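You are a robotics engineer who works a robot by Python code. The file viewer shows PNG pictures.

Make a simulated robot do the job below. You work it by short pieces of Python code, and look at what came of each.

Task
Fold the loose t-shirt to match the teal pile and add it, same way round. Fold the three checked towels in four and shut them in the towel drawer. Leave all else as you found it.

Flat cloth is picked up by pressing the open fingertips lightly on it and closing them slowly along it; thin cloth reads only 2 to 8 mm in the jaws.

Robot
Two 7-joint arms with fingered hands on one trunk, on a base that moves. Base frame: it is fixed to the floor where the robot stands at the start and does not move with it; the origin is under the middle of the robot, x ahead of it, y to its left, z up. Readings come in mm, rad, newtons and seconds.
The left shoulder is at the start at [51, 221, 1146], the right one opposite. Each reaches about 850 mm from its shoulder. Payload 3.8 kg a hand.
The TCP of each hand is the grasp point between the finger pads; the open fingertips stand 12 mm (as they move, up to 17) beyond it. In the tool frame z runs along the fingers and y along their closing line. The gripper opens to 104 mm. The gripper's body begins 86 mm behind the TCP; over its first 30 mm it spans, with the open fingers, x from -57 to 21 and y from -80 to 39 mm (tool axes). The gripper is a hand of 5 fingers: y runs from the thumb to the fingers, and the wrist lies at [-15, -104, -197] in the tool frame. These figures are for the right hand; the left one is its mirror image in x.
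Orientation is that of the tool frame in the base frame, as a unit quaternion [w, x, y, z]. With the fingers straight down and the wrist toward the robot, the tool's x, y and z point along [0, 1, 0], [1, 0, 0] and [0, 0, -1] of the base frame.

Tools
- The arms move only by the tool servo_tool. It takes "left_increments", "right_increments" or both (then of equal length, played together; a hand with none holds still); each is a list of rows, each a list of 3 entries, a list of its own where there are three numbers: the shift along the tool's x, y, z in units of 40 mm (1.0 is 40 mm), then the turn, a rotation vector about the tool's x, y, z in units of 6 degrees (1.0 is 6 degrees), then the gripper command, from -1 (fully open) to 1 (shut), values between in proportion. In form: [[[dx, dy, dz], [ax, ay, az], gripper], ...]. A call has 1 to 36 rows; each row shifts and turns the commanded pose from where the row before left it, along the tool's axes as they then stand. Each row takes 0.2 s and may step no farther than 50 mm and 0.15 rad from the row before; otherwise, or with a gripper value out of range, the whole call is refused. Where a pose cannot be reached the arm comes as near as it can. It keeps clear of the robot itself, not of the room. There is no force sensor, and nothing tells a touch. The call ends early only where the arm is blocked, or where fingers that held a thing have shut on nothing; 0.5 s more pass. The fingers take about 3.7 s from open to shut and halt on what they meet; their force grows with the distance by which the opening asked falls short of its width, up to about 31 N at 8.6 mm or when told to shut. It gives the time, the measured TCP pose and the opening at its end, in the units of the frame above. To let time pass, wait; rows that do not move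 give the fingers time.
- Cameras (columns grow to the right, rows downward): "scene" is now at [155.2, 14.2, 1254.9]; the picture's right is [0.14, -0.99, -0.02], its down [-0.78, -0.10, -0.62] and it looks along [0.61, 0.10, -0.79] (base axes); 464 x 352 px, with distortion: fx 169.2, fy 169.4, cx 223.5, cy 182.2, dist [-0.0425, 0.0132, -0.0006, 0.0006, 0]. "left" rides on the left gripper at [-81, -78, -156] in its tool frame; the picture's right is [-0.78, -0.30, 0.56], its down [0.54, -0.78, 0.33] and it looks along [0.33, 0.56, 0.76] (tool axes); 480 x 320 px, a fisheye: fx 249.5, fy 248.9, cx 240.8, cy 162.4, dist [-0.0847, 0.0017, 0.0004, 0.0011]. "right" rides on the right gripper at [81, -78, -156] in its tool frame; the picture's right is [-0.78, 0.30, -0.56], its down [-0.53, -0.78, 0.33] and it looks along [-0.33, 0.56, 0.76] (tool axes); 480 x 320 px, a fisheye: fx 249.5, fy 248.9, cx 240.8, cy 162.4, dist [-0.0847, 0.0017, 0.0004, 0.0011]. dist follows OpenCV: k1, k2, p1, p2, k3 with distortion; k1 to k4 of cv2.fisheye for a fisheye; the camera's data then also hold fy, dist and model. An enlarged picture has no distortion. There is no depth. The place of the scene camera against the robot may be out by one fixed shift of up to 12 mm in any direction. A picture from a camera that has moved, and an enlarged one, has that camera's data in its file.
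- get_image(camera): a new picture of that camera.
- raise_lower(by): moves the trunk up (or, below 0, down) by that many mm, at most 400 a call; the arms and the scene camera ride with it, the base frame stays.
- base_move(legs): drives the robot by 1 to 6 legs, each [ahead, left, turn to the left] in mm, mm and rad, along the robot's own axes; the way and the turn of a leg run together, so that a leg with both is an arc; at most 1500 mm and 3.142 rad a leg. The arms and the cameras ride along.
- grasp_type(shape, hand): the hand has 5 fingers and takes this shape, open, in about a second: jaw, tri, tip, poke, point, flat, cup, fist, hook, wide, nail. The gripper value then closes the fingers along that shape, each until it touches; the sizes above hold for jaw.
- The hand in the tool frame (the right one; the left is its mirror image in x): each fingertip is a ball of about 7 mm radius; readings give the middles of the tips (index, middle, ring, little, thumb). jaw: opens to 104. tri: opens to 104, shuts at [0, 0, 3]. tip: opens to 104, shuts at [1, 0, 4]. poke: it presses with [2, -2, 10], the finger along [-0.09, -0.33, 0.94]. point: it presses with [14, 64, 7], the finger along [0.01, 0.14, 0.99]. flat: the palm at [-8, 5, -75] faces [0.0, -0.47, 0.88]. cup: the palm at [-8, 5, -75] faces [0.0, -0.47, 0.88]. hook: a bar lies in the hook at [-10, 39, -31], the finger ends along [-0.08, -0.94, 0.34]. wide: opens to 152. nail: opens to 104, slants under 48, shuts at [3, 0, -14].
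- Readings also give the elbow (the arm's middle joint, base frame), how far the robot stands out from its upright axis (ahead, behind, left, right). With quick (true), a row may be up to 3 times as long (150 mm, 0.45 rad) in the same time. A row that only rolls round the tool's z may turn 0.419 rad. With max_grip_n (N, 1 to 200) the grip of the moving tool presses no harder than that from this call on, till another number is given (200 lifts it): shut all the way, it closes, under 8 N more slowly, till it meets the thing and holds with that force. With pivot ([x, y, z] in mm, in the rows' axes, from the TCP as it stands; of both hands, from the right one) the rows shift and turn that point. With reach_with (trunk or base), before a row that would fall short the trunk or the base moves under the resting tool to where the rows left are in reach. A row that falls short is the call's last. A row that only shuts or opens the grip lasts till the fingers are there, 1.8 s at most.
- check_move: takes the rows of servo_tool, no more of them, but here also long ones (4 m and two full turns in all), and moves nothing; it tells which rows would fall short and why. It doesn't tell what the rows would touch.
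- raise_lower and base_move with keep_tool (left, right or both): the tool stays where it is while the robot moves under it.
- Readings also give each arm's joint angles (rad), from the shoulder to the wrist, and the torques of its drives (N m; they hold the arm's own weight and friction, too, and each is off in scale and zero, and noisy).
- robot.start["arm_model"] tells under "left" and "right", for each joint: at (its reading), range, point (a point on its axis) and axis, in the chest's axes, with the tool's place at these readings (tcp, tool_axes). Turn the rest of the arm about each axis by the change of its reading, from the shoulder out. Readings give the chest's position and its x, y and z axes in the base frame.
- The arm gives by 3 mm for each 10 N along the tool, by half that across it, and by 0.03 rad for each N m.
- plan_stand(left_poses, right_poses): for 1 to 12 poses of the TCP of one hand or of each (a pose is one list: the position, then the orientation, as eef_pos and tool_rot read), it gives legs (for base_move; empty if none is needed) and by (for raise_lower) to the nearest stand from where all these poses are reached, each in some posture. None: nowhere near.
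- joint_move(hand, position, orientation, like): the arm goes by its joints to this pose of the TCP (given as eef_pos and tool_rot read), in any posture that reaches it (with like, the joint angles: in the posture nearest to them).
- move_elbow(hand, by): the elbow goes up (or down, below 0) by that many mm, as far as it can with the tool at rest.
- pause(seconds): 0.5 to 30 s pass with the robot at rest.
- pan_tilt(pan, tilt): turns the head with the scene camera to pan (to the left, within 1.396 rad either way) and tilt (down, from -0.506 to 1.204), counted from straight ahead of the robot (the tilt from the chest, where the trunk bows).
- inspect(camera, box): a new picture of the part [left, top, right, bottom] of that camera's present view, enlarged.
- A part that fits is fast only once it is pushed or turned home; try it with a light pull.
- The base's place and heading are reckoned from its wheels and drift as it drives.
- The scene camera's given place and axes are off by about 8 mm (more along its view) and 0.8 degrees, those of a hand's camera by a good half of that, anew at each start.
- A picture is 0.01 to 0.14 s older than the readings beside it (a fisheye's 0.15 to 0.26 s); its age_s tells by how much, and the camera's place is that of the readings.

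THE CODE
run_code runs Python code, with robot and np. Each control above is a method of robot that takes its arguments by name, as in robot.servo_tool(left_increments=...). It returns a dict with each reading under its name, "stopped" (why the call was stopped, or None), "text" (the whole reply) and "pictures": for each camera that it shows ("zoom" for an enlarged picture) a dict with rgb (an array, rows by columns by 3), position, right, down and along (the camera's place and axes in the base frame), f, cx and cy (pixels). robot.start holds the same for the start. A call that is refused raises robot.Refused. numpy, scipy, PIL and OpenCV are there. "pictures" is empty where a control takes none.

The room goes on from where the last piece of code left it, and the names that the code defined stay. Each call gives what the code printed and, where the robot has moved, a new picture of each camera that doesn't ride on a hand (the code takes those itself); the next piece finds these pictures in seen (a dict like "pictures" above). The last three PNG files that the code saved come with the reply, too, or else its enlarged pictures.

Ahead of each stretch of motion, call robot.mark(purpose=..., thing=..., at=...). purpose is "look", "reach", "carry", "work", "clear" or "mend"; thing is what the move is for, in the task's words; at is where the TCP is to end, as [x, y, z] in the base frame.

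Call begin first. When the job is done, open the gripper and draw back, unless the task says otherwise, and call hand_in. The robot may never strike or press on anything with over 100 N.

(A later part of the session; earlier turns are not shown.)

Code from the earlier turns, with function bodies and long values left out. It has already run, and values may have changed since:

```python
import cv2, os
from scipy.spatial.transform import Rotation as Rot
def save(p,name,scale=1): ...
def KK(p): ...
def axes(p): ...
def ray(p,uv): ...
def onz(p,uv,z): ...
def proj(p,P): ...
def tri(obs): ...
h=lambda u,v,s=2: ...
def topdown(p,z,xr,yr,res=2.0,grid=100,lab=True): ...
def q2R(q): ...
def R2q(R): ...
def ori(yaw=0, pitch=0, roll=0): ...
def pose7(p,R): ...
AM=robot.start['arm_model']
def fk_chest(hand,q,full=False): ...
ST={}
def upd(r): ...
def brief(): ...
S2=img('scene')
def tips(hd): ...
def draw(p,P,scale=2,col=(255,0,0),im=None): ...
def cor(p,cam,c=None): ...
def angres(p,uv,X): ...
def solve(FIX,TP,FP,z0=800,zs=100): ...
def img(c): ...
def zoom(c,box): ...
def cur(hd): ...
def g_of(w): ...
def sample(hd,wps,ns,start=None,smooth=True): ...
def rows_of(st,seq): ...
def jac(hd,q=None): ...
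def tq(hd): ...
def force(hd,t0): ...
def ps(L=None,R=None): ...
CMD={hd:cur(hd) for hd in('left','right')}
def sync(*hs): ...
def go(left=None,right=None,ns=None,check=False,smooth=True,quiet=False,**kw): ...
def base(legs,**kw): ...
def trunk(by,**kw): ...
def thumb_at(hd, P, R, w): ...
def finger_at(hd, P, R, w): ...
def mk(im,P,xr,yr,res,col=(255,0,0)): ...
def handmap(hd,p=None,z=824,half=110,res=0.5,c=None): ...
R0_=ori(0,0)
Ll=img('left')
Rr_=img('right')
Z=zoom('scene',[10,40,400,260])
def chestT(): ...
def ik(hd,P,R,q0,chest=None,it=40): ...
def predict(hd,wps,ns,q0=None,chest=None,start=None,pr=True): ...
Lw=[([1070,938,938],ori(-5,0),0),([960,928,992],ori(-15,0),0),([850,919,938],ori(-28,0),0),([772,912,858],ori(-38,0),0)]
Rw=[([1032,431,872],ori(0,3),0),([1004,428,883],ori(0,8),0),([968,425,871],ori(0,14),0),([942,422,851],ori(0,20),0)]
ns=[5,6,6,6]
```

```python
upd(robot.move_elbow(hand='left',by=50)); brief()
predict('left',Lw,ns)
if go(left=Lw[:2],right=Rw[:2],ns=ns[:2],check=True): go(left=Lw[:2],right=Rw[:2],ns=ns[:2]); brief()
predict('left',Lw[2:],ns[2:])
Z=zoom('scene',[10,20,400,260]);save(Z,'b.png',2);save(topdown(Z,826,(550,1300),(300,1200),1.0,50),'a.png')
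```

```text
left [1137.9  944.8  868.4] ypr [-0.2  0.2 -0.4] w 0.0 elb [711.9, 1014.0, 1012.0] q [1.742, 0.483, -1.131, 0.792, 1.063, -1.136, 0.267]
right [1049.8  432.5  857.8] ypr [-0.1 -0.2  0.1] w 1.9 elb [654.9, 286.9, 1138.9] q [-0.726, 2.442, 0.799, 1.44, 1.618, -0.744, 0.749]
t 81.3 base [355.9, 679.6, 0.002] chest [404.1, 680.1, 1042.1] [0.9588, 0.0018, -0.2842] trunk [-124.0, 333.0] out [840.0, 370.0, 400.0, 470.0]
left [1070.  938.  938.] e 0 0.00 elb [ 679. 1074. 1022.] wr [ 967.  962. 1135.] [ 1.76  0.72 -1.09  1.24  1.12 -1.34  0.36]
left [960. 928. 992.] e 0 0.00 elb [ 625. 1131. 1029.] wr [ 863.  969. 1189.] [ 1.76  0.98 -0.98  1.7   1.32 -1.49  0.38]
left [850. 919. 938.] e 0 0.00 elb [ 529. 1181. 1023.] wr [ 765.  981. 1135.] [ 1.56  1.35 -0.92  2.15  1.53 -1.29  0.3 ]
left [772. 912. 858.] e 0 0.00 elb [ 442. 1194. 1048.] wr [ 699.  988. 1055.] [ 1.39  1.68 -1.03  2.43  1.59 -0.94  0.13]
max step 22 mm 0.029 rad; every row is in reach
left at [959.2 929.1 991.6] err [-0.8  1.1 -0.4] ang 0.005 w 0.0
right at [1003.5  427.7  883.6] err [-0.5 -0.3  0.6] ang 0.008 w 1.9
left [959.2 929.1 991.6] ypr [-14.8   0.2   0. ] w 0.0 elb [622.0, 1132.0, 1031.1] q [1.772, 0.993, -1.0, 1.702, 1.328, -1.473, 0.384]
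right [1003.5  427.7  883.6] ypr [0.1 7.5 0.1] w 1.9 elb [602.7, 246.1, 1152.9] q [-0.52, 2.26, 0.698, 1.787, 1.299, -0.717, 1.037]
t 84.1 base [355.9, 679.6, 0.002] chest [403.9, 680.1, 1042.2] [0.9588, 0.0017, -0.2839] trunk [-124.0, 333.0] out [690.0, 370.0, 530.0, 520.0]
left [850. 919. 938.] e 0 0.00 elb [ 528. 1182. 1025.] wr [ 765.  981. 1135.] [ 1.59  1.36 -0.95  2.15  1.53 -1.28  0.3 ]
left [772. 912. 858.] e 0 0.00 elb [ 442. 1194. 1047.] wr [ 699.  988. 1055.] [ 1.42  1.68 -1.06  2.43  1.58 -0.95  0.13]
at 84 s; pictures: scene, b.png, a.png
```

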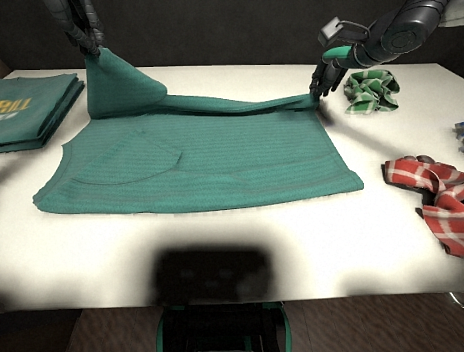

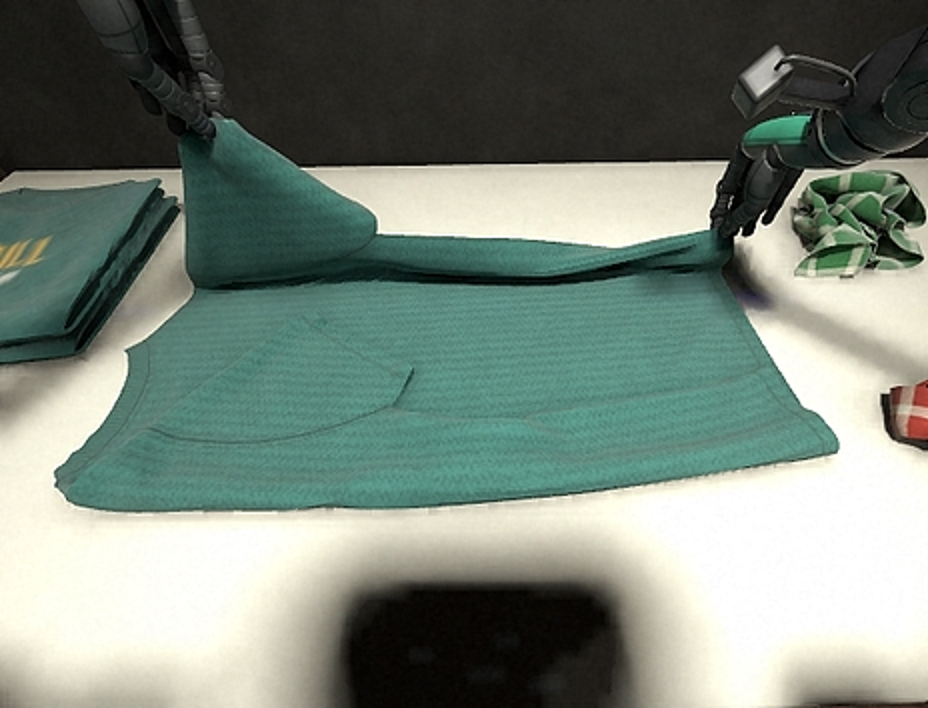

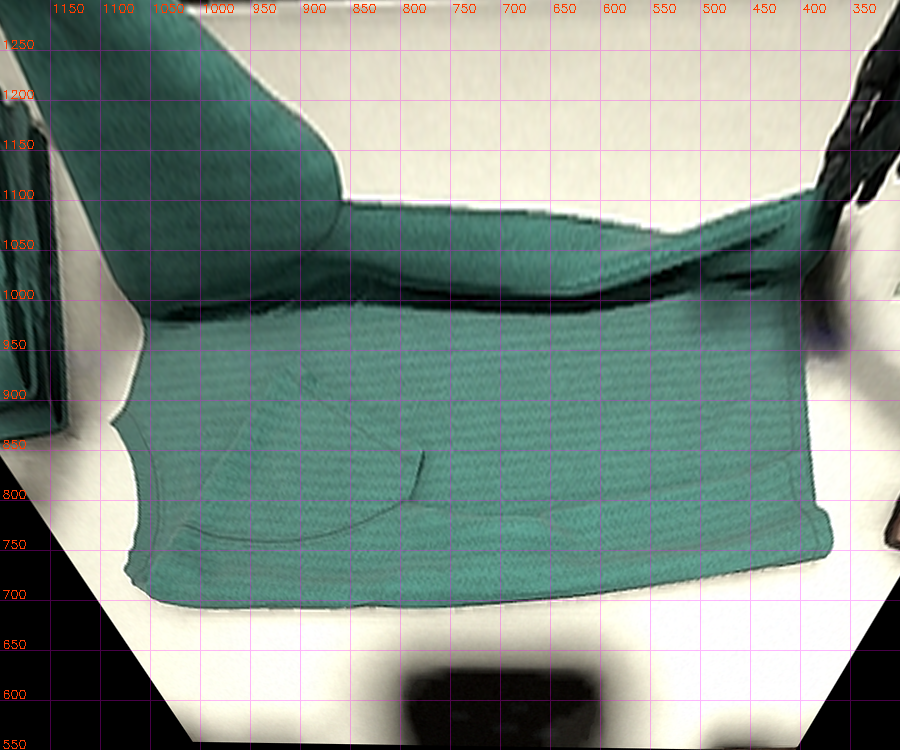

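```python
Lw=[([942,926,1018],ori(-17,0),0),([880,921,1003],ori(-22,0),0),([818,916,958],ori(-30,0),0),([784,913,900],ori(-36,0),0)]
Rw=[([1000,427,896],ori(0,9),0),([980,425,891],ori(0,13),0),([960,423,878],ori(0,17),0),([946,421,862],ori(0,20),0)]
ns=[3,4,5,4]
if go(left=Lw,right=Rw,ns=ns,check=True): go(left=Lw,right=Rw,ns=ns); brief()
Z=zoom('scene',[10,20,400,260]);save(Z,'b.png',2);save(topdown(Z,828,(550,1300),(300,1200),1.0,50),'a.png');save(np.hstack([img('left')['rgb'],img('right')['rgb']]),'c.png',1.5)
```

```text
max step 18 mm 0.028 rad; every row is in reach
left at [783.7 914.  899.4] err [-0.3  1.  -0.6] ang 0.006 w 0.0
right at [945.2 420.9 862.7] err [-0.8 -0.1  0.7] ang 0.009 w 1.9
left [783.7 914.  899.4] ypr [-36.3   0.3  -0. ] w 0.0 elb [456.1, 1194.1, 1043.1] q [1.494, 1.621, -0.969, 2.379, 1.658, -1.077, 0.159]
right [945.2 420.9 862.7] ypr [ 0.3 19.6  0. ] w 1.9 elb [545.1, 194.2, 1105.1] q [-0.459, 1.948, 0.613, 2.173, 0.672, -0.789, 1.401]
t 89.0 base [355.9, 679.6, 0.002] chest [404.4, 680.0, 1041.7] [0.9586, 0.0018, -0.2849] trunk [-124.0, 333.0] out [630.0, 370.0, 580.0, 560.0]
at 89 s; pictures: scene, b.png, a.png, c.png
```

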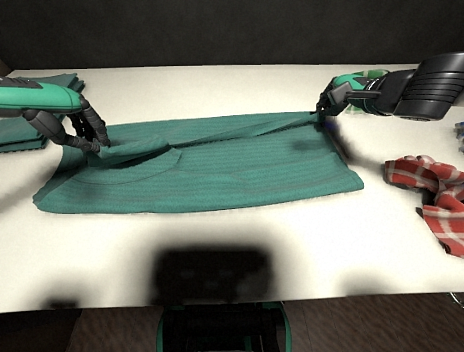

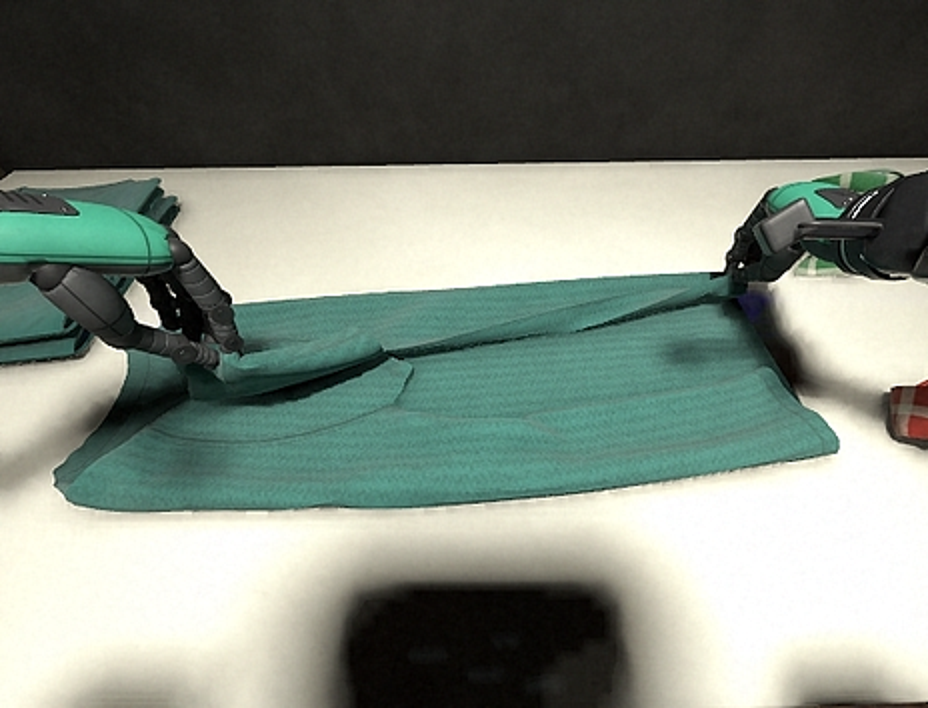

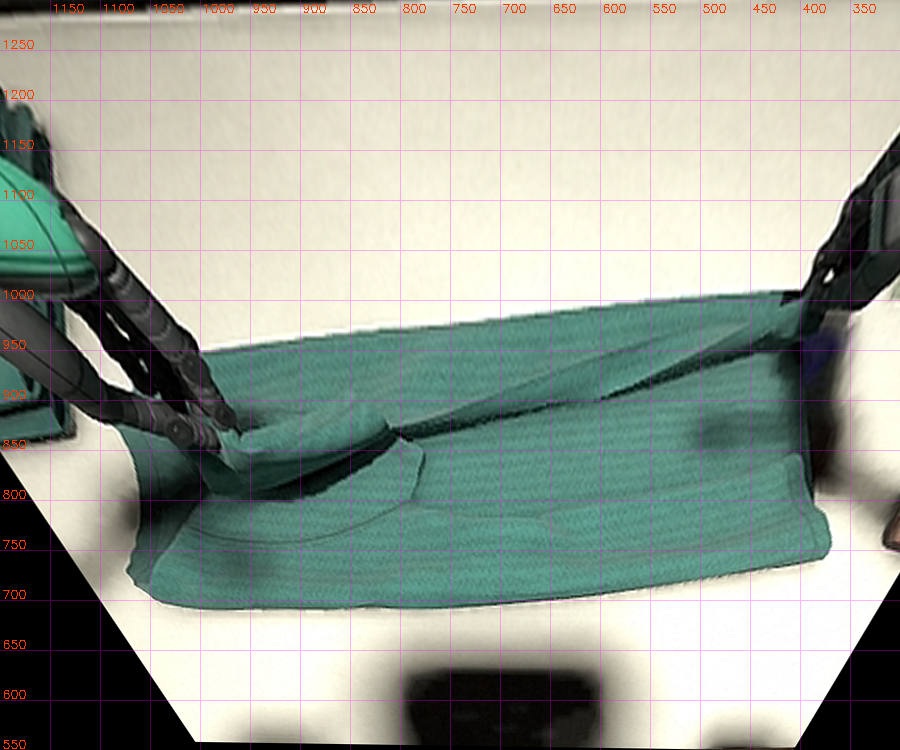

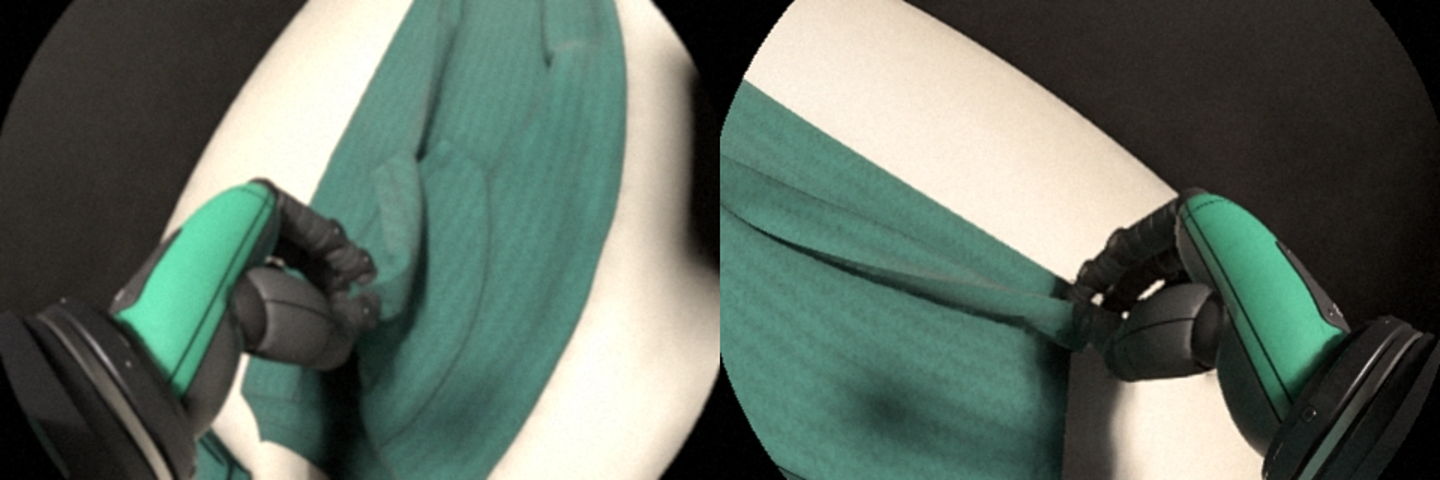

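```python
Lw=[([756,910,853],ori(-46,0),0),([744,920,851],ori(-52,0),30),([698,922,864],ori(-68,0),30),([690,930,905],ori(-72,0),34)]
Rw=[([924,419,848],ori(0,16),0),([909,419,848],ori(0,8),30),([862,416,858],ori(0,4),30),([848,416,900],ori(0,0),34)]
ns=[4,6,5,3]
predict('left',Lw,ns);predict('right',Rw,ns)
if go(left=Lw,right=Rw,ns=ns,check=True): go(left=Lw,right=Rw,ns=ns); brief()
Z=zoom('scene',[10,20,400,260]);save(Z,'b.png',2);save(topdown(Z,828,(550,1300),(300,1200),1.0,50),'a.png');save(np.hstack([img('left')['rgb'],img('right')['rgb']]),'c.png',1.5)
```

```text
left [756. 910. 853.] e 0 0.00 elb [ 431. 1194. 1051.] wr [ 694.  996. 1050.] [ 1.42  1.72 -1.07  2.44  1.71 -0.92 -0.08]
left [744. 920. 851.] e 0 0.00 elb [ 416. 1192. 1057.] wr [ 691. 1011. 1048.] [ 1.43  1.78 -1.1   2.43  1.84 -0.91 -0.3 ]
left [698. 922. 864.] e 0 0.00 elb [ 386. 1187. 1066.] wr [ 673. 1024. 1061.] [ 1.49  1.88 -1.12  2.47  2.11 -1.02 -0.7 ]
left [690. 930. 905.] e 0 0.00 elb [ 383. 1187. 1064.] wr [ 672. 1034. 1102.] [ 1.57  1.89 -1.04  2.42  2.24 -1.17 -0.75]
right [924. 419. 848.] e 0 0.00 elb [ 536.  189. 1099.] wr [ 769.  404. 1009.] [-0.43  1.91  0.58  2.22  0.73 -0.82  1.35]
right [909. 419. 848.] e 0 0.00 elb [ 539.  194. 1112.] wr [ 778.  404. 1029.] [-0.37  1.95  0.57  2.18  0.99 -0.85  1.19]
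right [862. 416. 858.] e 0 0.00 elb [ 505.  178. 1087.] wr [ 744.  401. 1047.] [-0.24  1.79  0.53  2.31  1.1  -1.01  1.06]
right [848. 416. 900.] e 0 0.00 elb [ 500.  179. 1097.] wr [ 744.  401. 1097.] [-0.14  1.8   0.59  2.28  1.32 -1.13  0.95]
max step 19 mm 0.056 rad; every row is in reach
left at [689.5 931.4 905.3] err [-0.5  1.4  0.3] ang 0.007 w 33.4
right at [847.7 415.8 901. ] err [-0.3 -0.2  1. ] ang 0.008 w 33.6
left [689.5 931.4 905.3] ypr [-72.1   0.4   0.2] w 33.4 elb [380.0, 1185.8, 1062.0] q [1.602, 1.888, -1.082, 2.424, 2.243, -1.175, -0.761]
right [847.7 415.8 901. ] ypr [ 0.2 -0.4  0.1] w 33.6 elb [501.0, 178.0, 1095.0] q [-0.171, 1.798, 0.63, 2.278, 1.33, -1.141, 0.937]
t 93.4 base [355.9, 679.6, 0.002] chest [403.7, 679.6, 1042.8] [0.9591, 0.0018, -0.2831] trunk [-124.0, 333.0] out [550.0, 370.0, 580.0, 580.0]
at 93 s; pictures: scene, b.png, a.png, c.png
```

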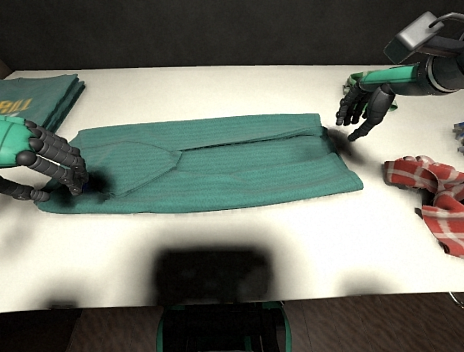

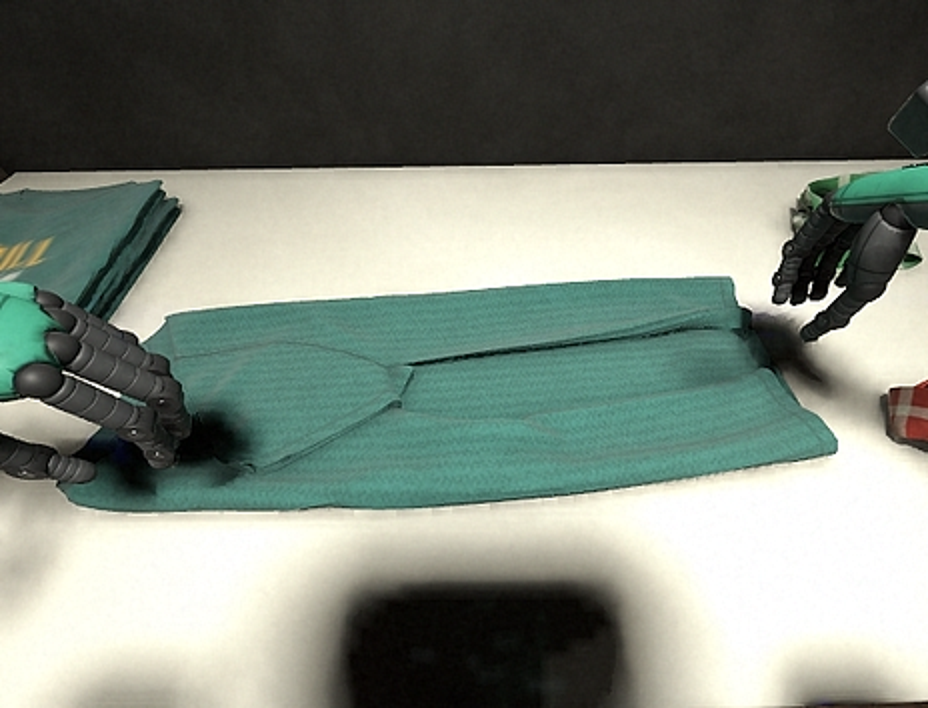

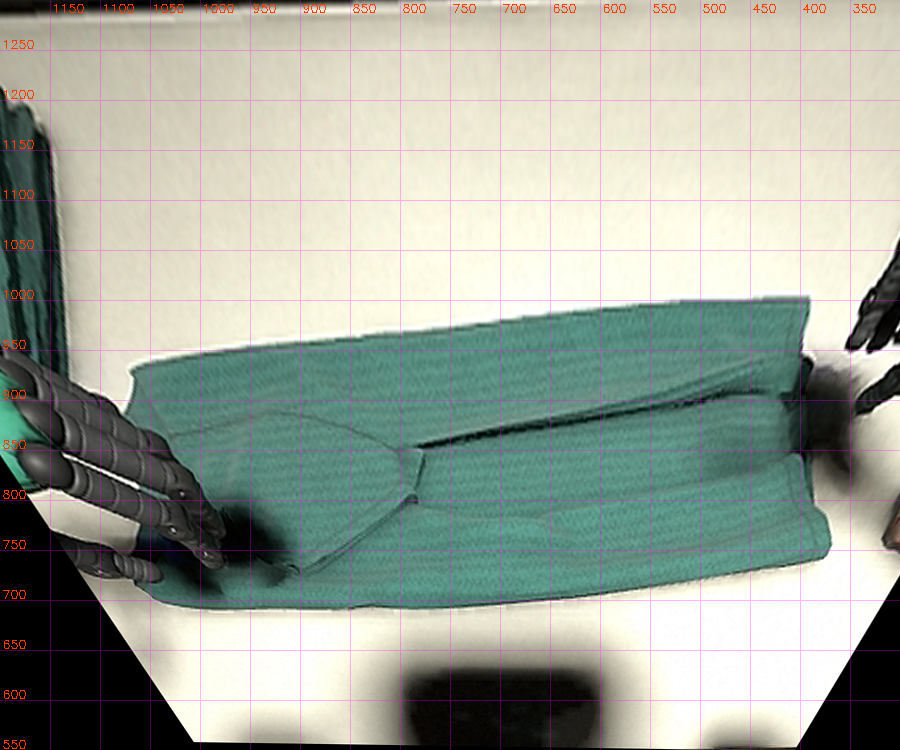

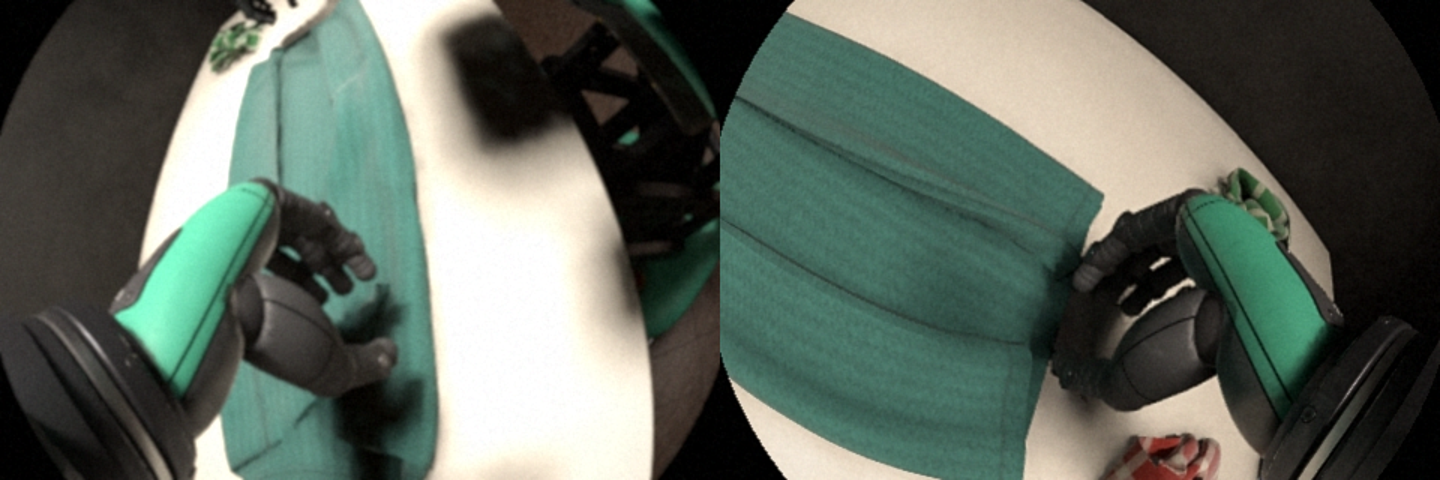

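```python
Lw=[([735,700,905],ori(-80,0),34),([776,402,862],ori(-85,0),32)]
Rw=[([915,400,900],ori(48,0),34),([968,412,862],ori(92,0),32)]
ns=[9,11]
ql=predict('left',Lw,ns);qr=predict('right',Rw,ns);go(left=Lw,right=Rw,ns=ns,check=True)
L2w=[([776,402,830],ori(-85,0),0),([762,540,1000],ori(-85,0),0),([755,620,1100],ori(-85,0),0)]
R2w=[([968,412,830],ori(92,0),0),([955,555,1000],ori(92,0),0),([947,638,1100],ori(92,0),0)]
ql=predict('left',L2w,[3,8,5],q0=ql,start=Lw[-1][:2]);qr=predict('right',R2w,[3,8,5],q0=qr,start=Rw[-1][:2])
cp,C=chestT();ch=(cp+[0,220,0],C)
L3w=[([722,950,970],ori(-85,0),0),([712,1045,850],ori(-85,0),0),([708,1100,870],ori(-85,0),0)]
R3w=[([915,968,970],ori(92,0),0),([905,1062,850],ori(92,0),0),([900,1115,870],ori(92,0),0)]
predict('left',L3w,[6,6,4],q0=ql,chest=ch,start=(np.array([755,840,1100.]),ori(-85,0)));predict('right',R3w,[6,6,4],q0=qr,chest=ch,start=(np.array([947,858,1100.]),ori(92,0)))
```

```text
left [735. 700. 905.] e 0 0.00 elb [ 647. 1108. 1003.] wr [ 732.  805. 1102.] [ 1.66  0.87 -1.13  2.28  1.66 -1.22 -0.  ]
left [776. 402. 862.] e 0 0.00 elb [ 724.  827. 1006.] wr [ 782.  507. 1059.] [ 1.75 -0.16 -1.38  1.35  1.42 -1.1  -0.  ]
right [915. 400. 900.] e 0 0.00 elb [ 548.  197. 1112.] wr [ 856.  312. 1097.] [-0.48  1.96  0.78  1.75  2.14 -0.92 -0.5 ]
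right [968. 412. 862.] e 0 0.00 elb [ 661.  272. 1092.] wr [ 987.  308. 1059.] [-0.95  2.36  1.04  1.06  2.57 -1.37 -1.52]
max step 29 mm 0.093 rad; every row is in reach
left [776. 402. 830.] e 0 0.00 elb [723. 829. 991.] wr [ 782.  507. 1027.] [ 1.7  -0.15 -1.43  1.36  1.38 -1.05 -0.  ]
left [ 762.  540. 1000.] e 0 0.00 elb [ 731.  940. 1055.] wr [ 768.  645. 1197.] [ 1.89  0.22 -1.13  1.74  1.65 -1.36  0.06]
left [ 755.  620. 1100.] e 0 0.00 elb [ 717.  981. 1094.] wr [ 761.  725. 1297.] [ 2.02  0.36 -0.94  1.72  1.86 -1.57  0.02]
right [968. 412. 830.] e 0 0.00 elb [ 663.  272. 1080.] wr [ 986.  308. 1027.] [-1.    2.36  1.03  1.06  2.57 -1.32 -1.56]
right [ 955.  555. 1000.] e 0 0.00 elb [ 674.  323. 1151.] wr [ 973.  451. 1197.] [-0.76  2.57  1.18  1.12  2.58 -1.39 -1.14]
right [ 947.  638. 1100.] e 54 0.20 elb [ 670.  325. 1160.] wr [ 940.  463. 1289.] [-0.76  2.57  1.49  1.1   2.4  -1.41 -0.82]
left [722. 950. 970.] e 0 0.00 elb [ 646. 1329. 1004.] wr [ 728. 1055. 1167.] [ 1.63  0.87 -0.87  2.25  1.86 -1.43 -0.09]
left [ 712. 1045.  850.] e 0 0.00 elb [ 512. 1404. 1003.] wr [ 718. 1150. 1047.] [ 1.22  1.39 -0.85  2.41  1.88 -1.15 -0.55]
left [ 708. 1100.  870.] e 0 0.00 elb [ 460. 1413. 1043.] wr [ 714. 1205. 1067.] [ 1.21  1.62 -0.81  2.38  2.12 -1.15 -0.79]
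right [915. 968. 970.] e 88 0.28 elb [ 690.  545. 1116.] wr [ 925.  769. 1170.] [-0.95  2.57  1.49  1.42  2.16 -1.06 -0.57]
right [ 905. 1062.  850.] e 102 0.20 elb [ 702.  545. 1062.] wr [ 852.  836. 1036.] [-1.15  2.57  1.43  1.77  1.96 -0.71 -0.54]
right [ 900. 1115.  870.] e 136 0.26 elb [ 702.  545. 1063.] wr [ 835.  845. 1047.] [-1.15  2.57  1.47  1.83  1.91 -0.66 -0.45]
at 93 s; pictures: scene
```

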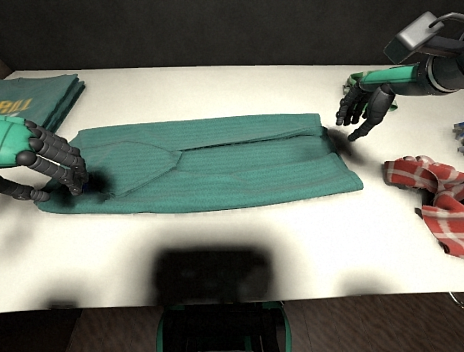

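```python
S2c=cor(S2,'scene')
print(onz(S2c,[(108,280),(103,291),(95,322),(88,350)],0))
print(onz(S2c,[(78,107),(0,178)],821))
im=cv2.convertScaleAbs(np.ascontiguousarray(S2['rgb'][150:,:160]).astype(np.uint8),alpha=3.0);save(im,'a.png',4)
qr0,e,a,pts=ik('right',[968,412,897],ori(92,0),[1.5,0.7,-1.2,1.1,2.0,-1.3,-0.8],it=100);print(qr0,e,a,pts[3])
qr=predict('right',R2w,[3,8,5],q0=qr0,start=(np.array([968,412,897.]),ori(92,0)))
ql=predict('left',Lw+L2w,[9,11,3,8,5],pr=False)
ch=(cp+[0,150,0],C)
predict('left',L3w,[6,6,4],q0=ql,chest=ch,start=(np.array([755,770,1100.]),ori(-85,0)));predict('right',R3w,[6,6,4],q0=qr,chest=ch,start=(np.array([947,788,1100.]),ori(92,0)))
```

```text
[[ 563.972 1442.375    0.   ]
 [ 500.69  1448.902    0.   ]
 [ 344.995 1428.265    0.   ]
 [ 229.052 1410.02     0.   ]]
[[1295.426 1505.482  821.   ]
 [ 739.722 1481.405  821.   ]]
[ 1.743  0.785 -1.14   1.037  1.956 -1.675 -1.283] 0.031620282091612065 4.946462804103852e-05 [ 668.14   271.628 1018.413]
right [968. 412. 830.] e 0 0.00 elb [662. 268. 992.] wr [ 986.  308. 1027.] [ 1.63  0.8  -1.16  1.06  1.95 -1.57 -1.35]
right [ 955.  555. 1000.] e 0 0.00 elb [ 702.  325. 1060.] wr [ 974.  451. 1197.] [ 1.92  0.57 -1.13  1.12  1.96 -1.66 -0.92]
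right [ 947.  638. 1100.] e 0 0.00 elb [ 716.  406. 1125.] wr [ 965.  534. 1297.] [ 2.14  0.27 -1.13  0.83  1.97 -1.74 -0.82]
left [722. 950. 970.] e 0 0.00 elb [ 587. 1304. 1002.] wr [ 728. 1055. 1167.] [ 1.51  1.11 -0.72  2.27  2.01 -1.46 -0.29]
left [ 712. 1045.  850.] e 0 0.00 elb [ 451. 1343. 1051.] wr [ 718. 1150. 1047.] [ 1.11  1.66 -0.79  2.36  2.13 -1.11 -0.89]
left [ 708. 1100.  870.] e 0 0.00 elb [ 413. 1338. 1082.] wr [ 714. 1205. 1067.] [ 1.15  1.83 -0.82  2.28  2.31 -1.18 -1.11]
right [915. 968. 970.] e 0 0.00 elb [ 733.  623. 1067.] wr [ 934.  864. 1167.] [ 1.94  0.05 -1.25  1.02  1.85 -1.36 -0.61]
right [ 905. 1062.  850.] e 0 0.00 elb [ 721.  700. 1018.] wr [ 924.  958. 1047.] [ 1.79 -0.22 -1.37  0.79  1.76 -1.15 -0.68]
right [ 900. 1115.  870.] e 8 0.02 elb [ 699.  750. 1050.] wr [ 910. 1002. 1066.] [ 1.93 -0.4  -1.57  0.56  2.04 -1.09 -0.74]
at 93 s; pictures: a.png
```

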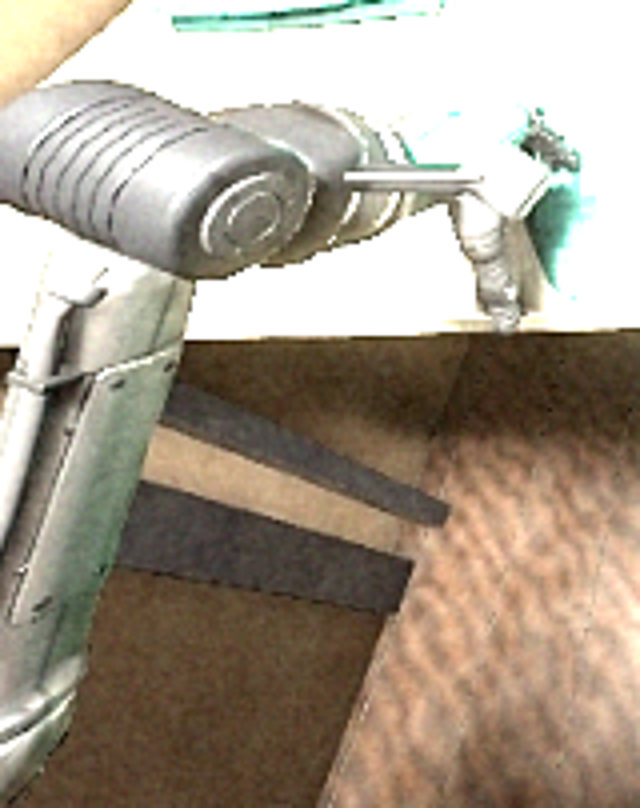

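```python
def jpath(hd,q1,n=9):
    q0=np.array(ST[hd+'_joint angles']);cp,C=chestT()
    for t in np.linspace(0,1,n):
        p,r,pts,ax=fk_chest(hd,q0+(q1-q0)*t,True);tp=(np.array(ST[hd+'_fingertips'])@r.T+p)@C.T+cp
        print((C@p+cp).round(),'lowtip',tp[:,2].min().round(),'elb',(C@pts[3]+cp).round(),'wr',(C@pts[5]+cp).round())
jpath('right',qr0)
```

```text
[847. 416. 901.] lowtip 898.0 elb [ 501.  178. 1095.] wr [ 744.  400. 1099.]
[856. 341. 903.] lowtip 898.0 elb [ 478.  169. 1066.] wr [ 764.  328. 1107.]
[856. 293. 890.] lowtip 882.0 elb [ 472.  167. 1030.] wr [ 779.  265. 1098.]
[859. 276. 868.] lowtip 859.0 elb [483. 170. 996.] wr [ 798.  222. 1076.]
[871. 285. 848.] lowtip 838.0 elb [510. 180. 969.] wr [ 828.  203. 1051.]
[892. 312. 837.] lowtip 827.0 elb [548. 196. 955.] wr [ 868.  208. 1033.]
[917. 348. 841.] lowtip 834.0 elb [592. 217. 959.] wr [ 913.  232. 1032.]
[943. 384. 861.] lowtip 856.0 elb [634. 242. 980.] wr [ 954.  269. 1052.]
[968. 412. 897.] lowtip 893.0 elb [ 668.  272. 1018.] wr [ 986.  308. 1094.]
at 93 s; pictures: none, as the robot has not moved
```

```python
qr1,e,a,pts=ik('right',[968,412,1010],ori(88,0),qr0,it=100);jpath('right',qr1)
robot.mark(purpose='reach',thing='loose t-shirt',at=[968,412,830])
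r=upd(robot.joint_move(hand='right',position=[968,412,1010],orientation=R2q(ori(88,0)),like=qr1.tolist()));sync('right');brief()
Lw=[([735,700,905],ori(-80,0),34),([776,400,858],ori(-85,0),32)]
Rw=[([968,412,930],ori(92,0),34),([968,412,858],ori(92,0),32)]
ns=[8,10]
predict('right',Rw,ns)
if go(left=Lw,right=Rw,ns=ns,check=True): go(left=Lw,right=Rw,ns=ns); brief()
Ll=img('left');Rr_=img('right')
save(np.hstack([handmap('left',Ll,826),handmap('right',Rr_,826)]),'a.png')
save(np.hstack([Ll['rgb'],Rr_['rgb']]),'c.png',1.5)
```

```text
[847. 416. 901.] lowtip 898.0 elb [ 501.  178. 1095.] wr [ 744.  400. 1099.]
[860. 333. 914.] lowtip 909.0 elb [ 477.  169. 1064.] wr [ 764.  321. 1116.]
[862. 282. 909.] lowtip 902.0 elb [ 472.  167. 1026.] wr [ 778.  252. 1115.]
[868. 265. 895.] lowtip 886.0 elb [489. 172. 991.] wr [ 798.  205. 1099.]
[884. 277. 884.] lowtip 874.0 elb [523. 184. 967.] wr [ 832.  186. 1082.]
[907. 309. 888.] lowtip 878.0 elb [568. 203. 962.] wr [ 876.  194. 1077.]
[932. 348. 910.] lowtip 903.0 elb [615. 228. 979.] wr [ 923.  223. 1095.]
[954. 384. 951.] lowtip 946.0 elb [ 655.  257. 1016.] wr [ 961.  264. 1139.]
[ 968.  412. 1010.] lowtip 1006.0 elb [ 680.  291. 1070.] wr [ 979.  307. 1207.]
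left [689.5 931.5 904.5] ypr [-71.9   0.4   0.1] w 33.4 elb [381.0, 1187.1, 1059.0] q [1.625, 1.885, -1.098, 2.424, 2.238, -1.182, -0.754]
right [ 968.2  412.3 1009.5] ypr [88.1 -0.1 -0.1] w 33.6 elb [682.8, 294.2, 1063.0] q [1.93, 0.684, -1.028, 0.895, 1.883, -1.854, -1.14]
t 97.4 base [355.9, 679.6, 0.002] chest [403.9, 680.0, 1041.9] [0.9587, 0.0018, -0.2843] trunk [-124.0, 333.0] out [680.0, 370.0, 580.0, 450.0]
right [968. 412. 930.] e 0 0.00 elb [ 675.  280. 1024.] wr [ 986.  308. 1127.] [ 1.76  0.75 -1.04  1.    1.9  -1.76 -1.25]
right [968. 412. 858.] e 0 0.00 elb [665. 271. 993.] wr [ 986.  308. 1055.] [ 1.63  0.78 -1.05  1.06  1.89 -1.65 -1.31]
max step 32 mm 0.017 rad; every row is in reach
left at [773.5 401.3 859.5] err [-2.5  1.3  1.5] ang 0.004 w 32.4
right at [967.6 412.3 858.6] err [-0.4  0.3  0.6] ang 0.005 w 32.2
left [773.5 401.3 859.5] ypr [-85.2  -0.1   0.1] w 32.4 elb [726.1, 830.1, 1029.8] q [1.845, -0.147, -1.482, 1.354, 1.529, -1.012, 0.014]
right [967.6 412.3 858.6] ypr [91.8 -0.1 -0.2] w 32.2 elb [664.0, 270.9, 992.9] q [1.618, 0.787, -1.042, 1.072, 1.88, -1.646, -1.3]
t 101.6 base [355.9, 679.6, 0.002] chest [403.8, 680.2, 1042.4] [0.9589, 0.0018, -0.2836] trunk [-124.0, 333.0] out [680.0, 370.0, 320.0, 480.0]
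at 102 s; pictures: scene, a.png, c.png
```

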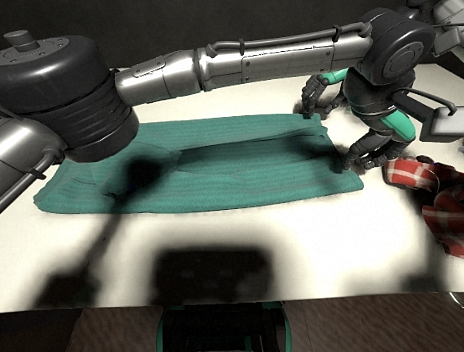

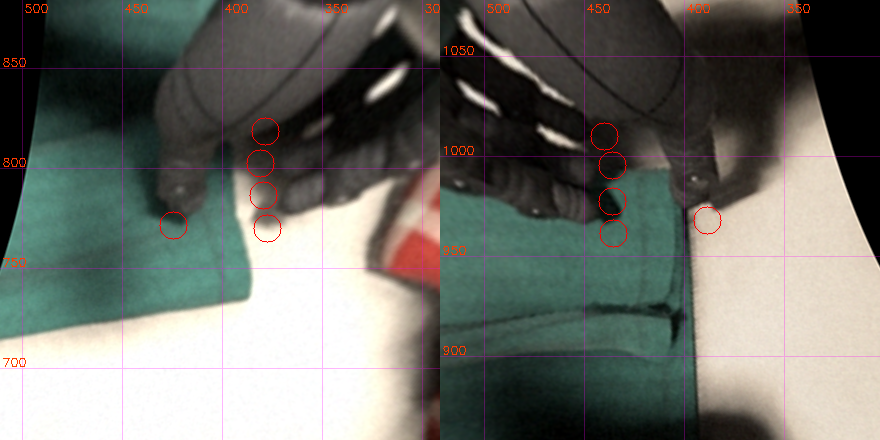

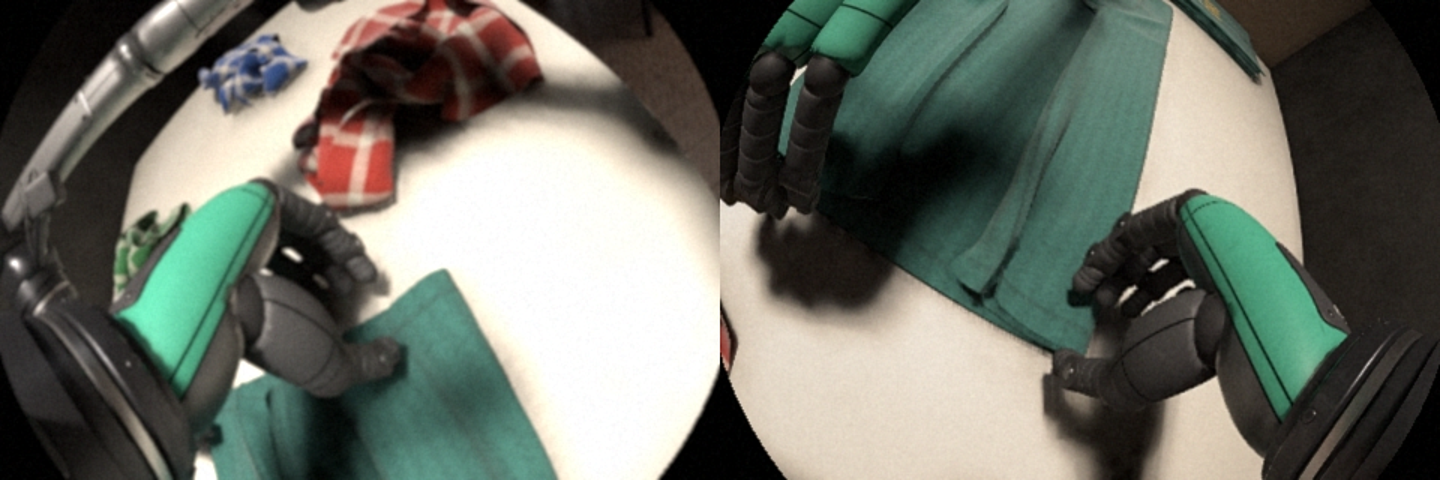

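```python
Rl=ori(-85,0);Rr=ori(92,0)
robot.mark(purpose='work',thing='loose t-shirt',at=[712,1045,850])
go(left=[([770,406,828.5],Rl,32),([769,416,828.5],Rl,12),([768,425,828.5],Rl,0),(None,None,0),([765,455,880],Rl,0)],
   right=[([964,418,828.5],Rr,32),([964,427,828.5],Rr,12),([963,432,828.5],Rr,0),(None,None,0),([961,462,880],Rr,0)],ns=[4,5,2,3,5],smooth=False)
Ll=img('left');Rr_=img('right');print(ST['left_fingertips'],ST['right_fingertips'])
save(np.hstack([Ll['rgb'],Rr_['rgb']]),'c.png',1.5);save(zoom('scene',[240,80,420,215]),'b.png',2)
```

```text
left at [762.5 455.9 881.4] err [-2.5  0.9  1.4] ang 0.002 w 0.2
right at [961.3 462.1 880.6] err [0.3 0.1 0.6] ang 0.006 w 5.8
[[-7.9, 14.3, 6.5], [11.4, 2.7, 2.8], [26.7, 2.5, 0.2], [42.8, 3.3, -12.1], [-1.4, 8.6, -5.0]] [[4.2, 13.8, 3.8], [-9.8, 10.3, 3.6], [-28.4, 4.1, 0.2], [-42.9, 7.5, -12.3], [1.8, -0.9, 0.1]]
at 106 s; pictures: scene, c.png, b.png
```

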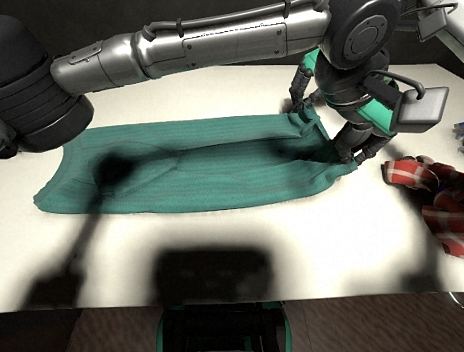

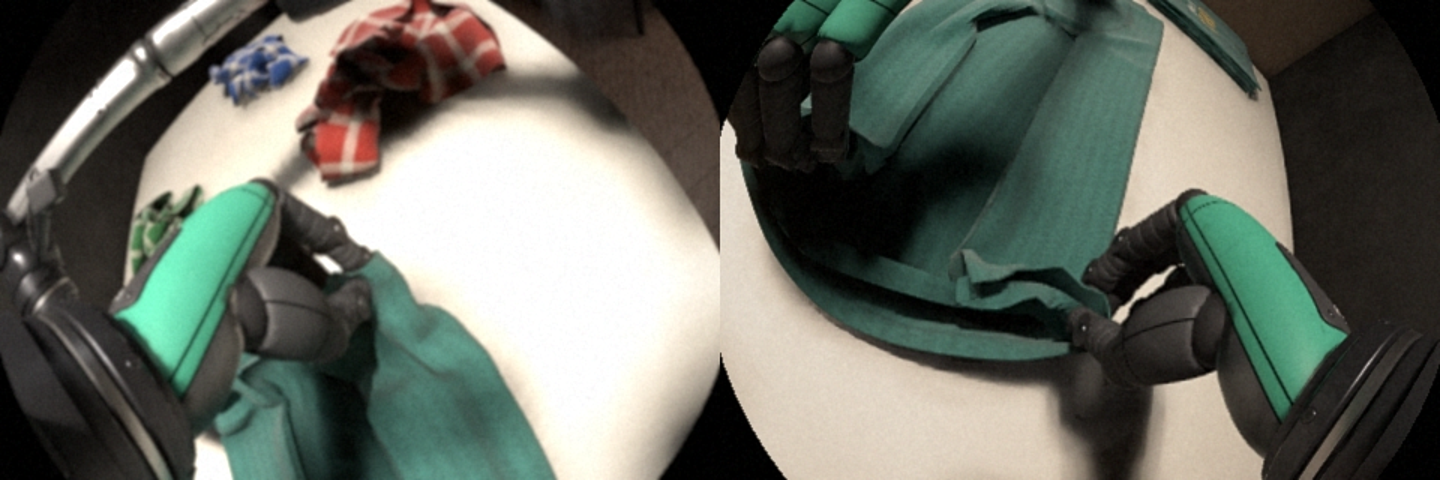

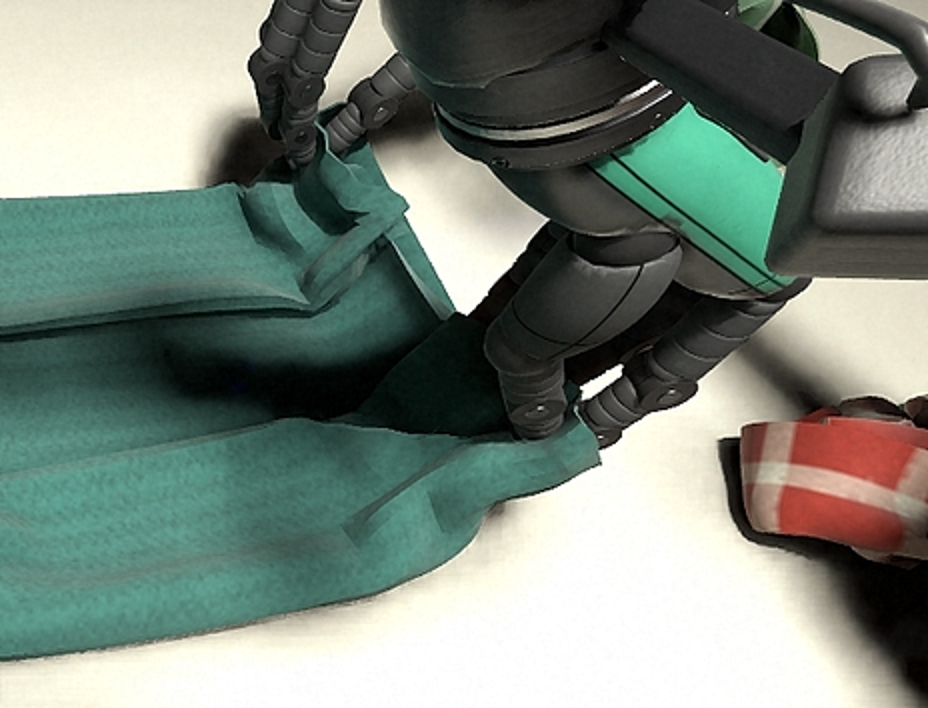

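```python
Lw=[([756,530,985],Rl,0),([746,640,1088],Rl,0)]
Rw=[([958,543,985],Rr,0),([949,656,1088],Rr,0)]
ns=[7,8]
predict('left',Lw,ns);predict('right',Rw,ns)
if go(left=Lw,right=Rw,ns=ns,check=True): go(left=Lw,right=Rw,ns=ns); brief()
Ll=img('left');Rr_=img('right');print(ST['left_fingertips'],ST['right_fingertips'])
save(np.hstack([Ll['rgb'],Rr_['rgb']]),'c.png',1.5);save(img('scene'),'b.png',2)
```

```text
left [756. 530. 985.] e 0 0.00 elb [ 728.  946. 1079.] wr [ 762.  635. 1182.] [ 1.99  0.25 -1.27  1.75  1.72 -1.23  0.07]
left [ 746.  640. 1088.] e 0 0.00 elb [ 700. 1018. 1107.] wr [ 752.  745. 1285.] [ 2.09  0.49 -1.05  1.81  1.97 -1.46 -0.  ]
right [958. 543. 985.] e 0 0.00 elb [ 702.  323. 1042.] wr [ 977.  439. 1182.] [ 1.84  0.57 -1.04  1.13  1.89 -1.69 -0.94]
right [ 949.  656. 1088.] e 0 0.00 elb [ 721.  418. 1113.] wr [ 968.  552. 1285.] [ 2.09  0.23 -1.05  0.84  1.88 -1.73 -0.8 ]
max step 19 mm 0.000 rad; every row is in reach
left at [ 744.4  641.1 1088.1] err [-1.6  1.1  0.1] ang 0.006 w 0.2
right at [ 949.9  655.4 1087.6] err [ 0.9 -0.6 -0.4] ang 0.004 w 5.5
left [ 744.4  641.1 1088.1] ypr [-85.3  -0.1   0.1] w 0.2 elb [698.0, 1020.1, 1109.0] q [2.101, 0.503, -1.059, 1.817, 1.984, -1.459, -0.005]
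right [ 949.9  655.4 1087.6] ypr [91.8 -0.  -0.1] w 5.5 elb [721.1, 417.1, 1113.0] q [2.096, 0.234, -1.063, 0.84, 1.895, -1.728, -0.799]
t 109.9 base [355.9, 679.6, 0.002] chest [404.3, 679.5, 1041.8] [0.9587, 0.0018, -0.2845] trunk [-124.0, 333.0] out [670.0, 370.0, 410.0, 340.0]
[[-7.9, 14.3, 6.5], [11.4, 2.7, 2.8], [26.7, 2.5, 0.2], [42.8, 3.3, -12.1], [-1.4, 8.6, -5.0]] [[4.2, 13.8, 3.8], [-9.8, 10.3, 3.6], [-28.4, 4.1, 0.2], [-41.7, 6.6, -11.9], [1.8, -0.9, 0.1]]
at 111 s; pictures: scene, c.png, b.png
```

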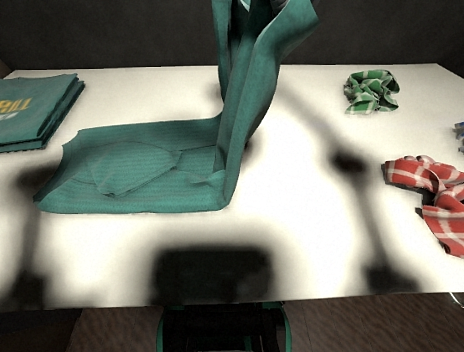

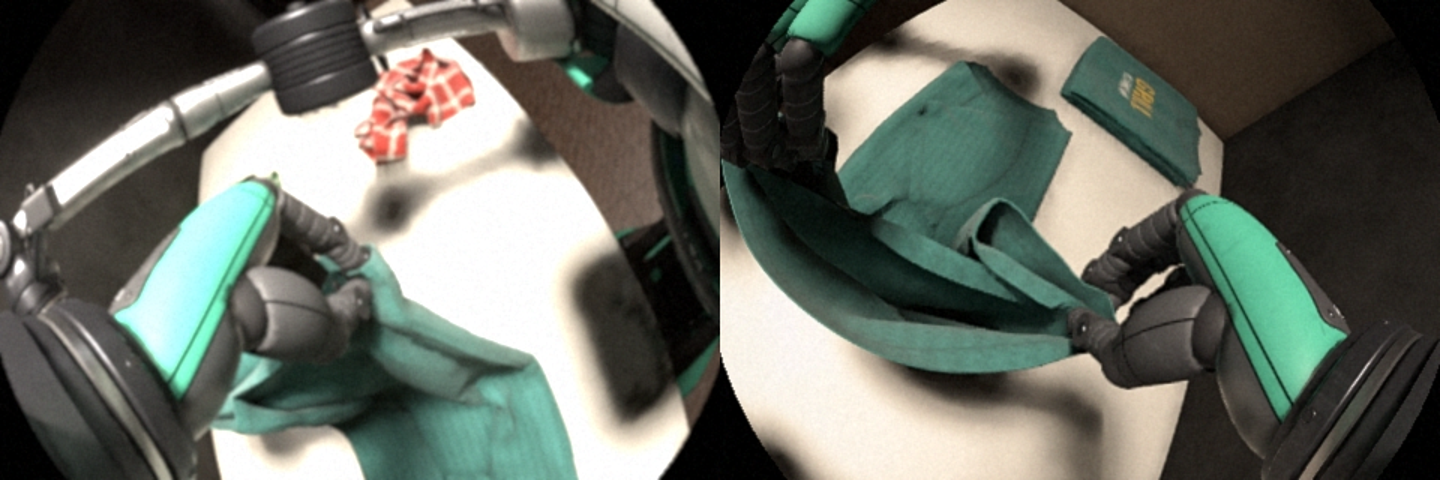

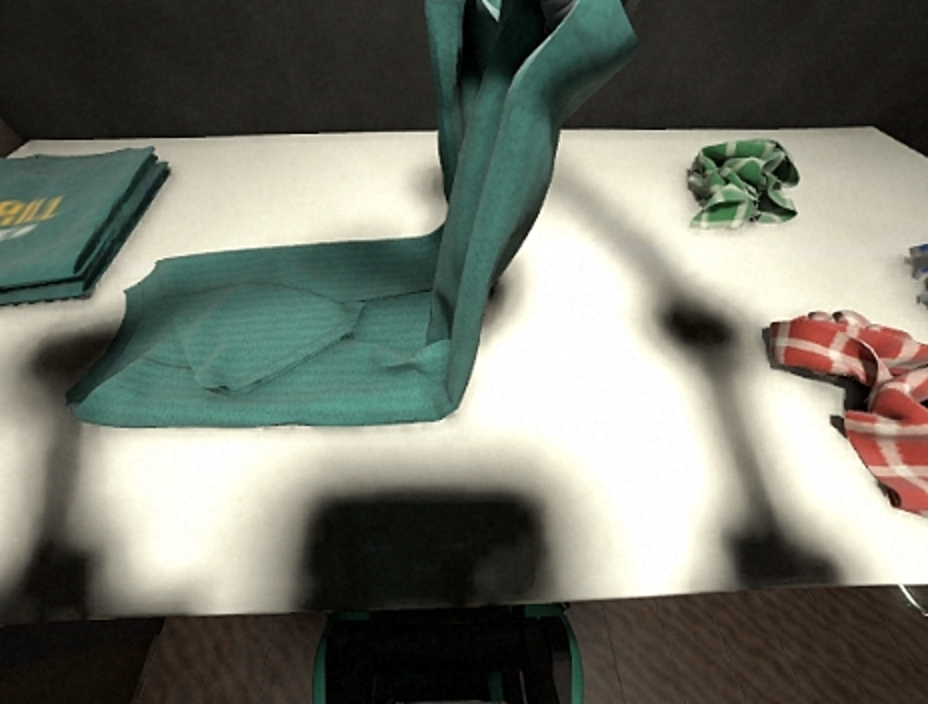

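```python
base([[-10,160,0]]); brief()
pl,_=cur('left');pr,_=cur('right')
Lw=[([724,905,1020],Rl,0),([716,975,925],Rl,0)]
Rw=[([931,921,1020],Rr,0),([922,990,925],Rr,0)]
ns=[7,6]
predict('left',Lw,ns);predict('right',Rw,ns)
if go(left=Lw,right=Rw,ns=ns,check=True): go(left=Lw,right=Rw,ns=ns); brief()
Ll=img('left');Rr_=img('right')
save(np.hstack([Ll['rgb'],Rr_['rgb']]),'c.png',1.5);Z=zoom('scene',[60,40,380,260]);save(Z,'b.png',2);save(topdown(Z,828,(600,1100),(600,1200),0.8,50),'a.png')
```

```text
left [ 734.5  802.8 1088.4] ypr [-85.2   0.1  -0. ] w 0.2 elb [687.0, 1182.1, 1108.9] q [2.098, 0.504, -1.058, 1.817, 1.984, -1.456, -0.007]
right [ 939.3  817.6 1088.4] ypr [91.9  0.1 -0.1] w 5.5 elb [710.9, 578.9, 1114.0] q [2.098, 0.232, -1.063, 0.834, 1.895, -1.728, -0.801]
t 113.2 base [341.0, 842.3, 0.001] chest [393.7, 840.9, 1042.0] [0.9587, 0.0033, -0.2843] trunk [-124.0, 332.0] out [670.0, 360.0, 410.0, 340.0]
left [ 724.  905. 1020.] e 0 0.00 elb [ 630. 1277. 1052.] wr [ 730. 1010. 1217.] [ 1.88  0.91 -0.99  2.12  2.04 -1.43 -0.15]
left [716. 975. 925.] e 0 0.00 elb [ 539. 1335. 1021.] wr [ 722. 1080. 1122.] [ 1.62  1.28 -1.    2.31  2.03 -1.28 -0.44]
right [ 931.  921. 1020.] e 0 0.00 elb [ 721.  621. 1083.] wr [ 950.  817. 1217.] [ 1.99  0.09 -1.13  0.9   1.83 -1.53 -0.71]
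right [922. 990. 925.] e 0 0.00 elb [ 724.  652. 1039.] wr [ 941.  886. 1122.] [ 1.85 -0.01 -1.22  0.93  1.75 -1.34 -0.68]
max step 21 mm 0.001 rad; every row is in reach
left at [716.2 975.3 924.9] err [ 0.2  0.3 -0.1] ang 0.004 w 0.2
right at [921.6 990.  924.3] err [-0.4  0.  -0.7] ang 0.003 w 5.5
left [716.2 975.3 924.9] ypr [-85.1  -0.   -0.2] w 0.2 elb [538.8, 1335.0, 1018.9] q [1.588, 1.272, -0.972, 2.311, 2.023, -1.29, -0.438]
right [921.6 990.  924.3] ypr [91.9 -0.1 -0.1] w 5.5 elb [723.1, 653.1, 1037.3] q [1.836, -0.016, -1.197, 0.935, 1.724, -1.349, -0.677]
t 116.5 base [341.0, 842.2, 0.001] chest [393.1, 841.2, 1043.1] [0.9592, 0.0032, -0.2827] trunk [-124.0, 332.0] out [650.0, 360.0, 560.0, 310.0]
at 117 s; pictures: scene, c.png, b.png, a.png
```

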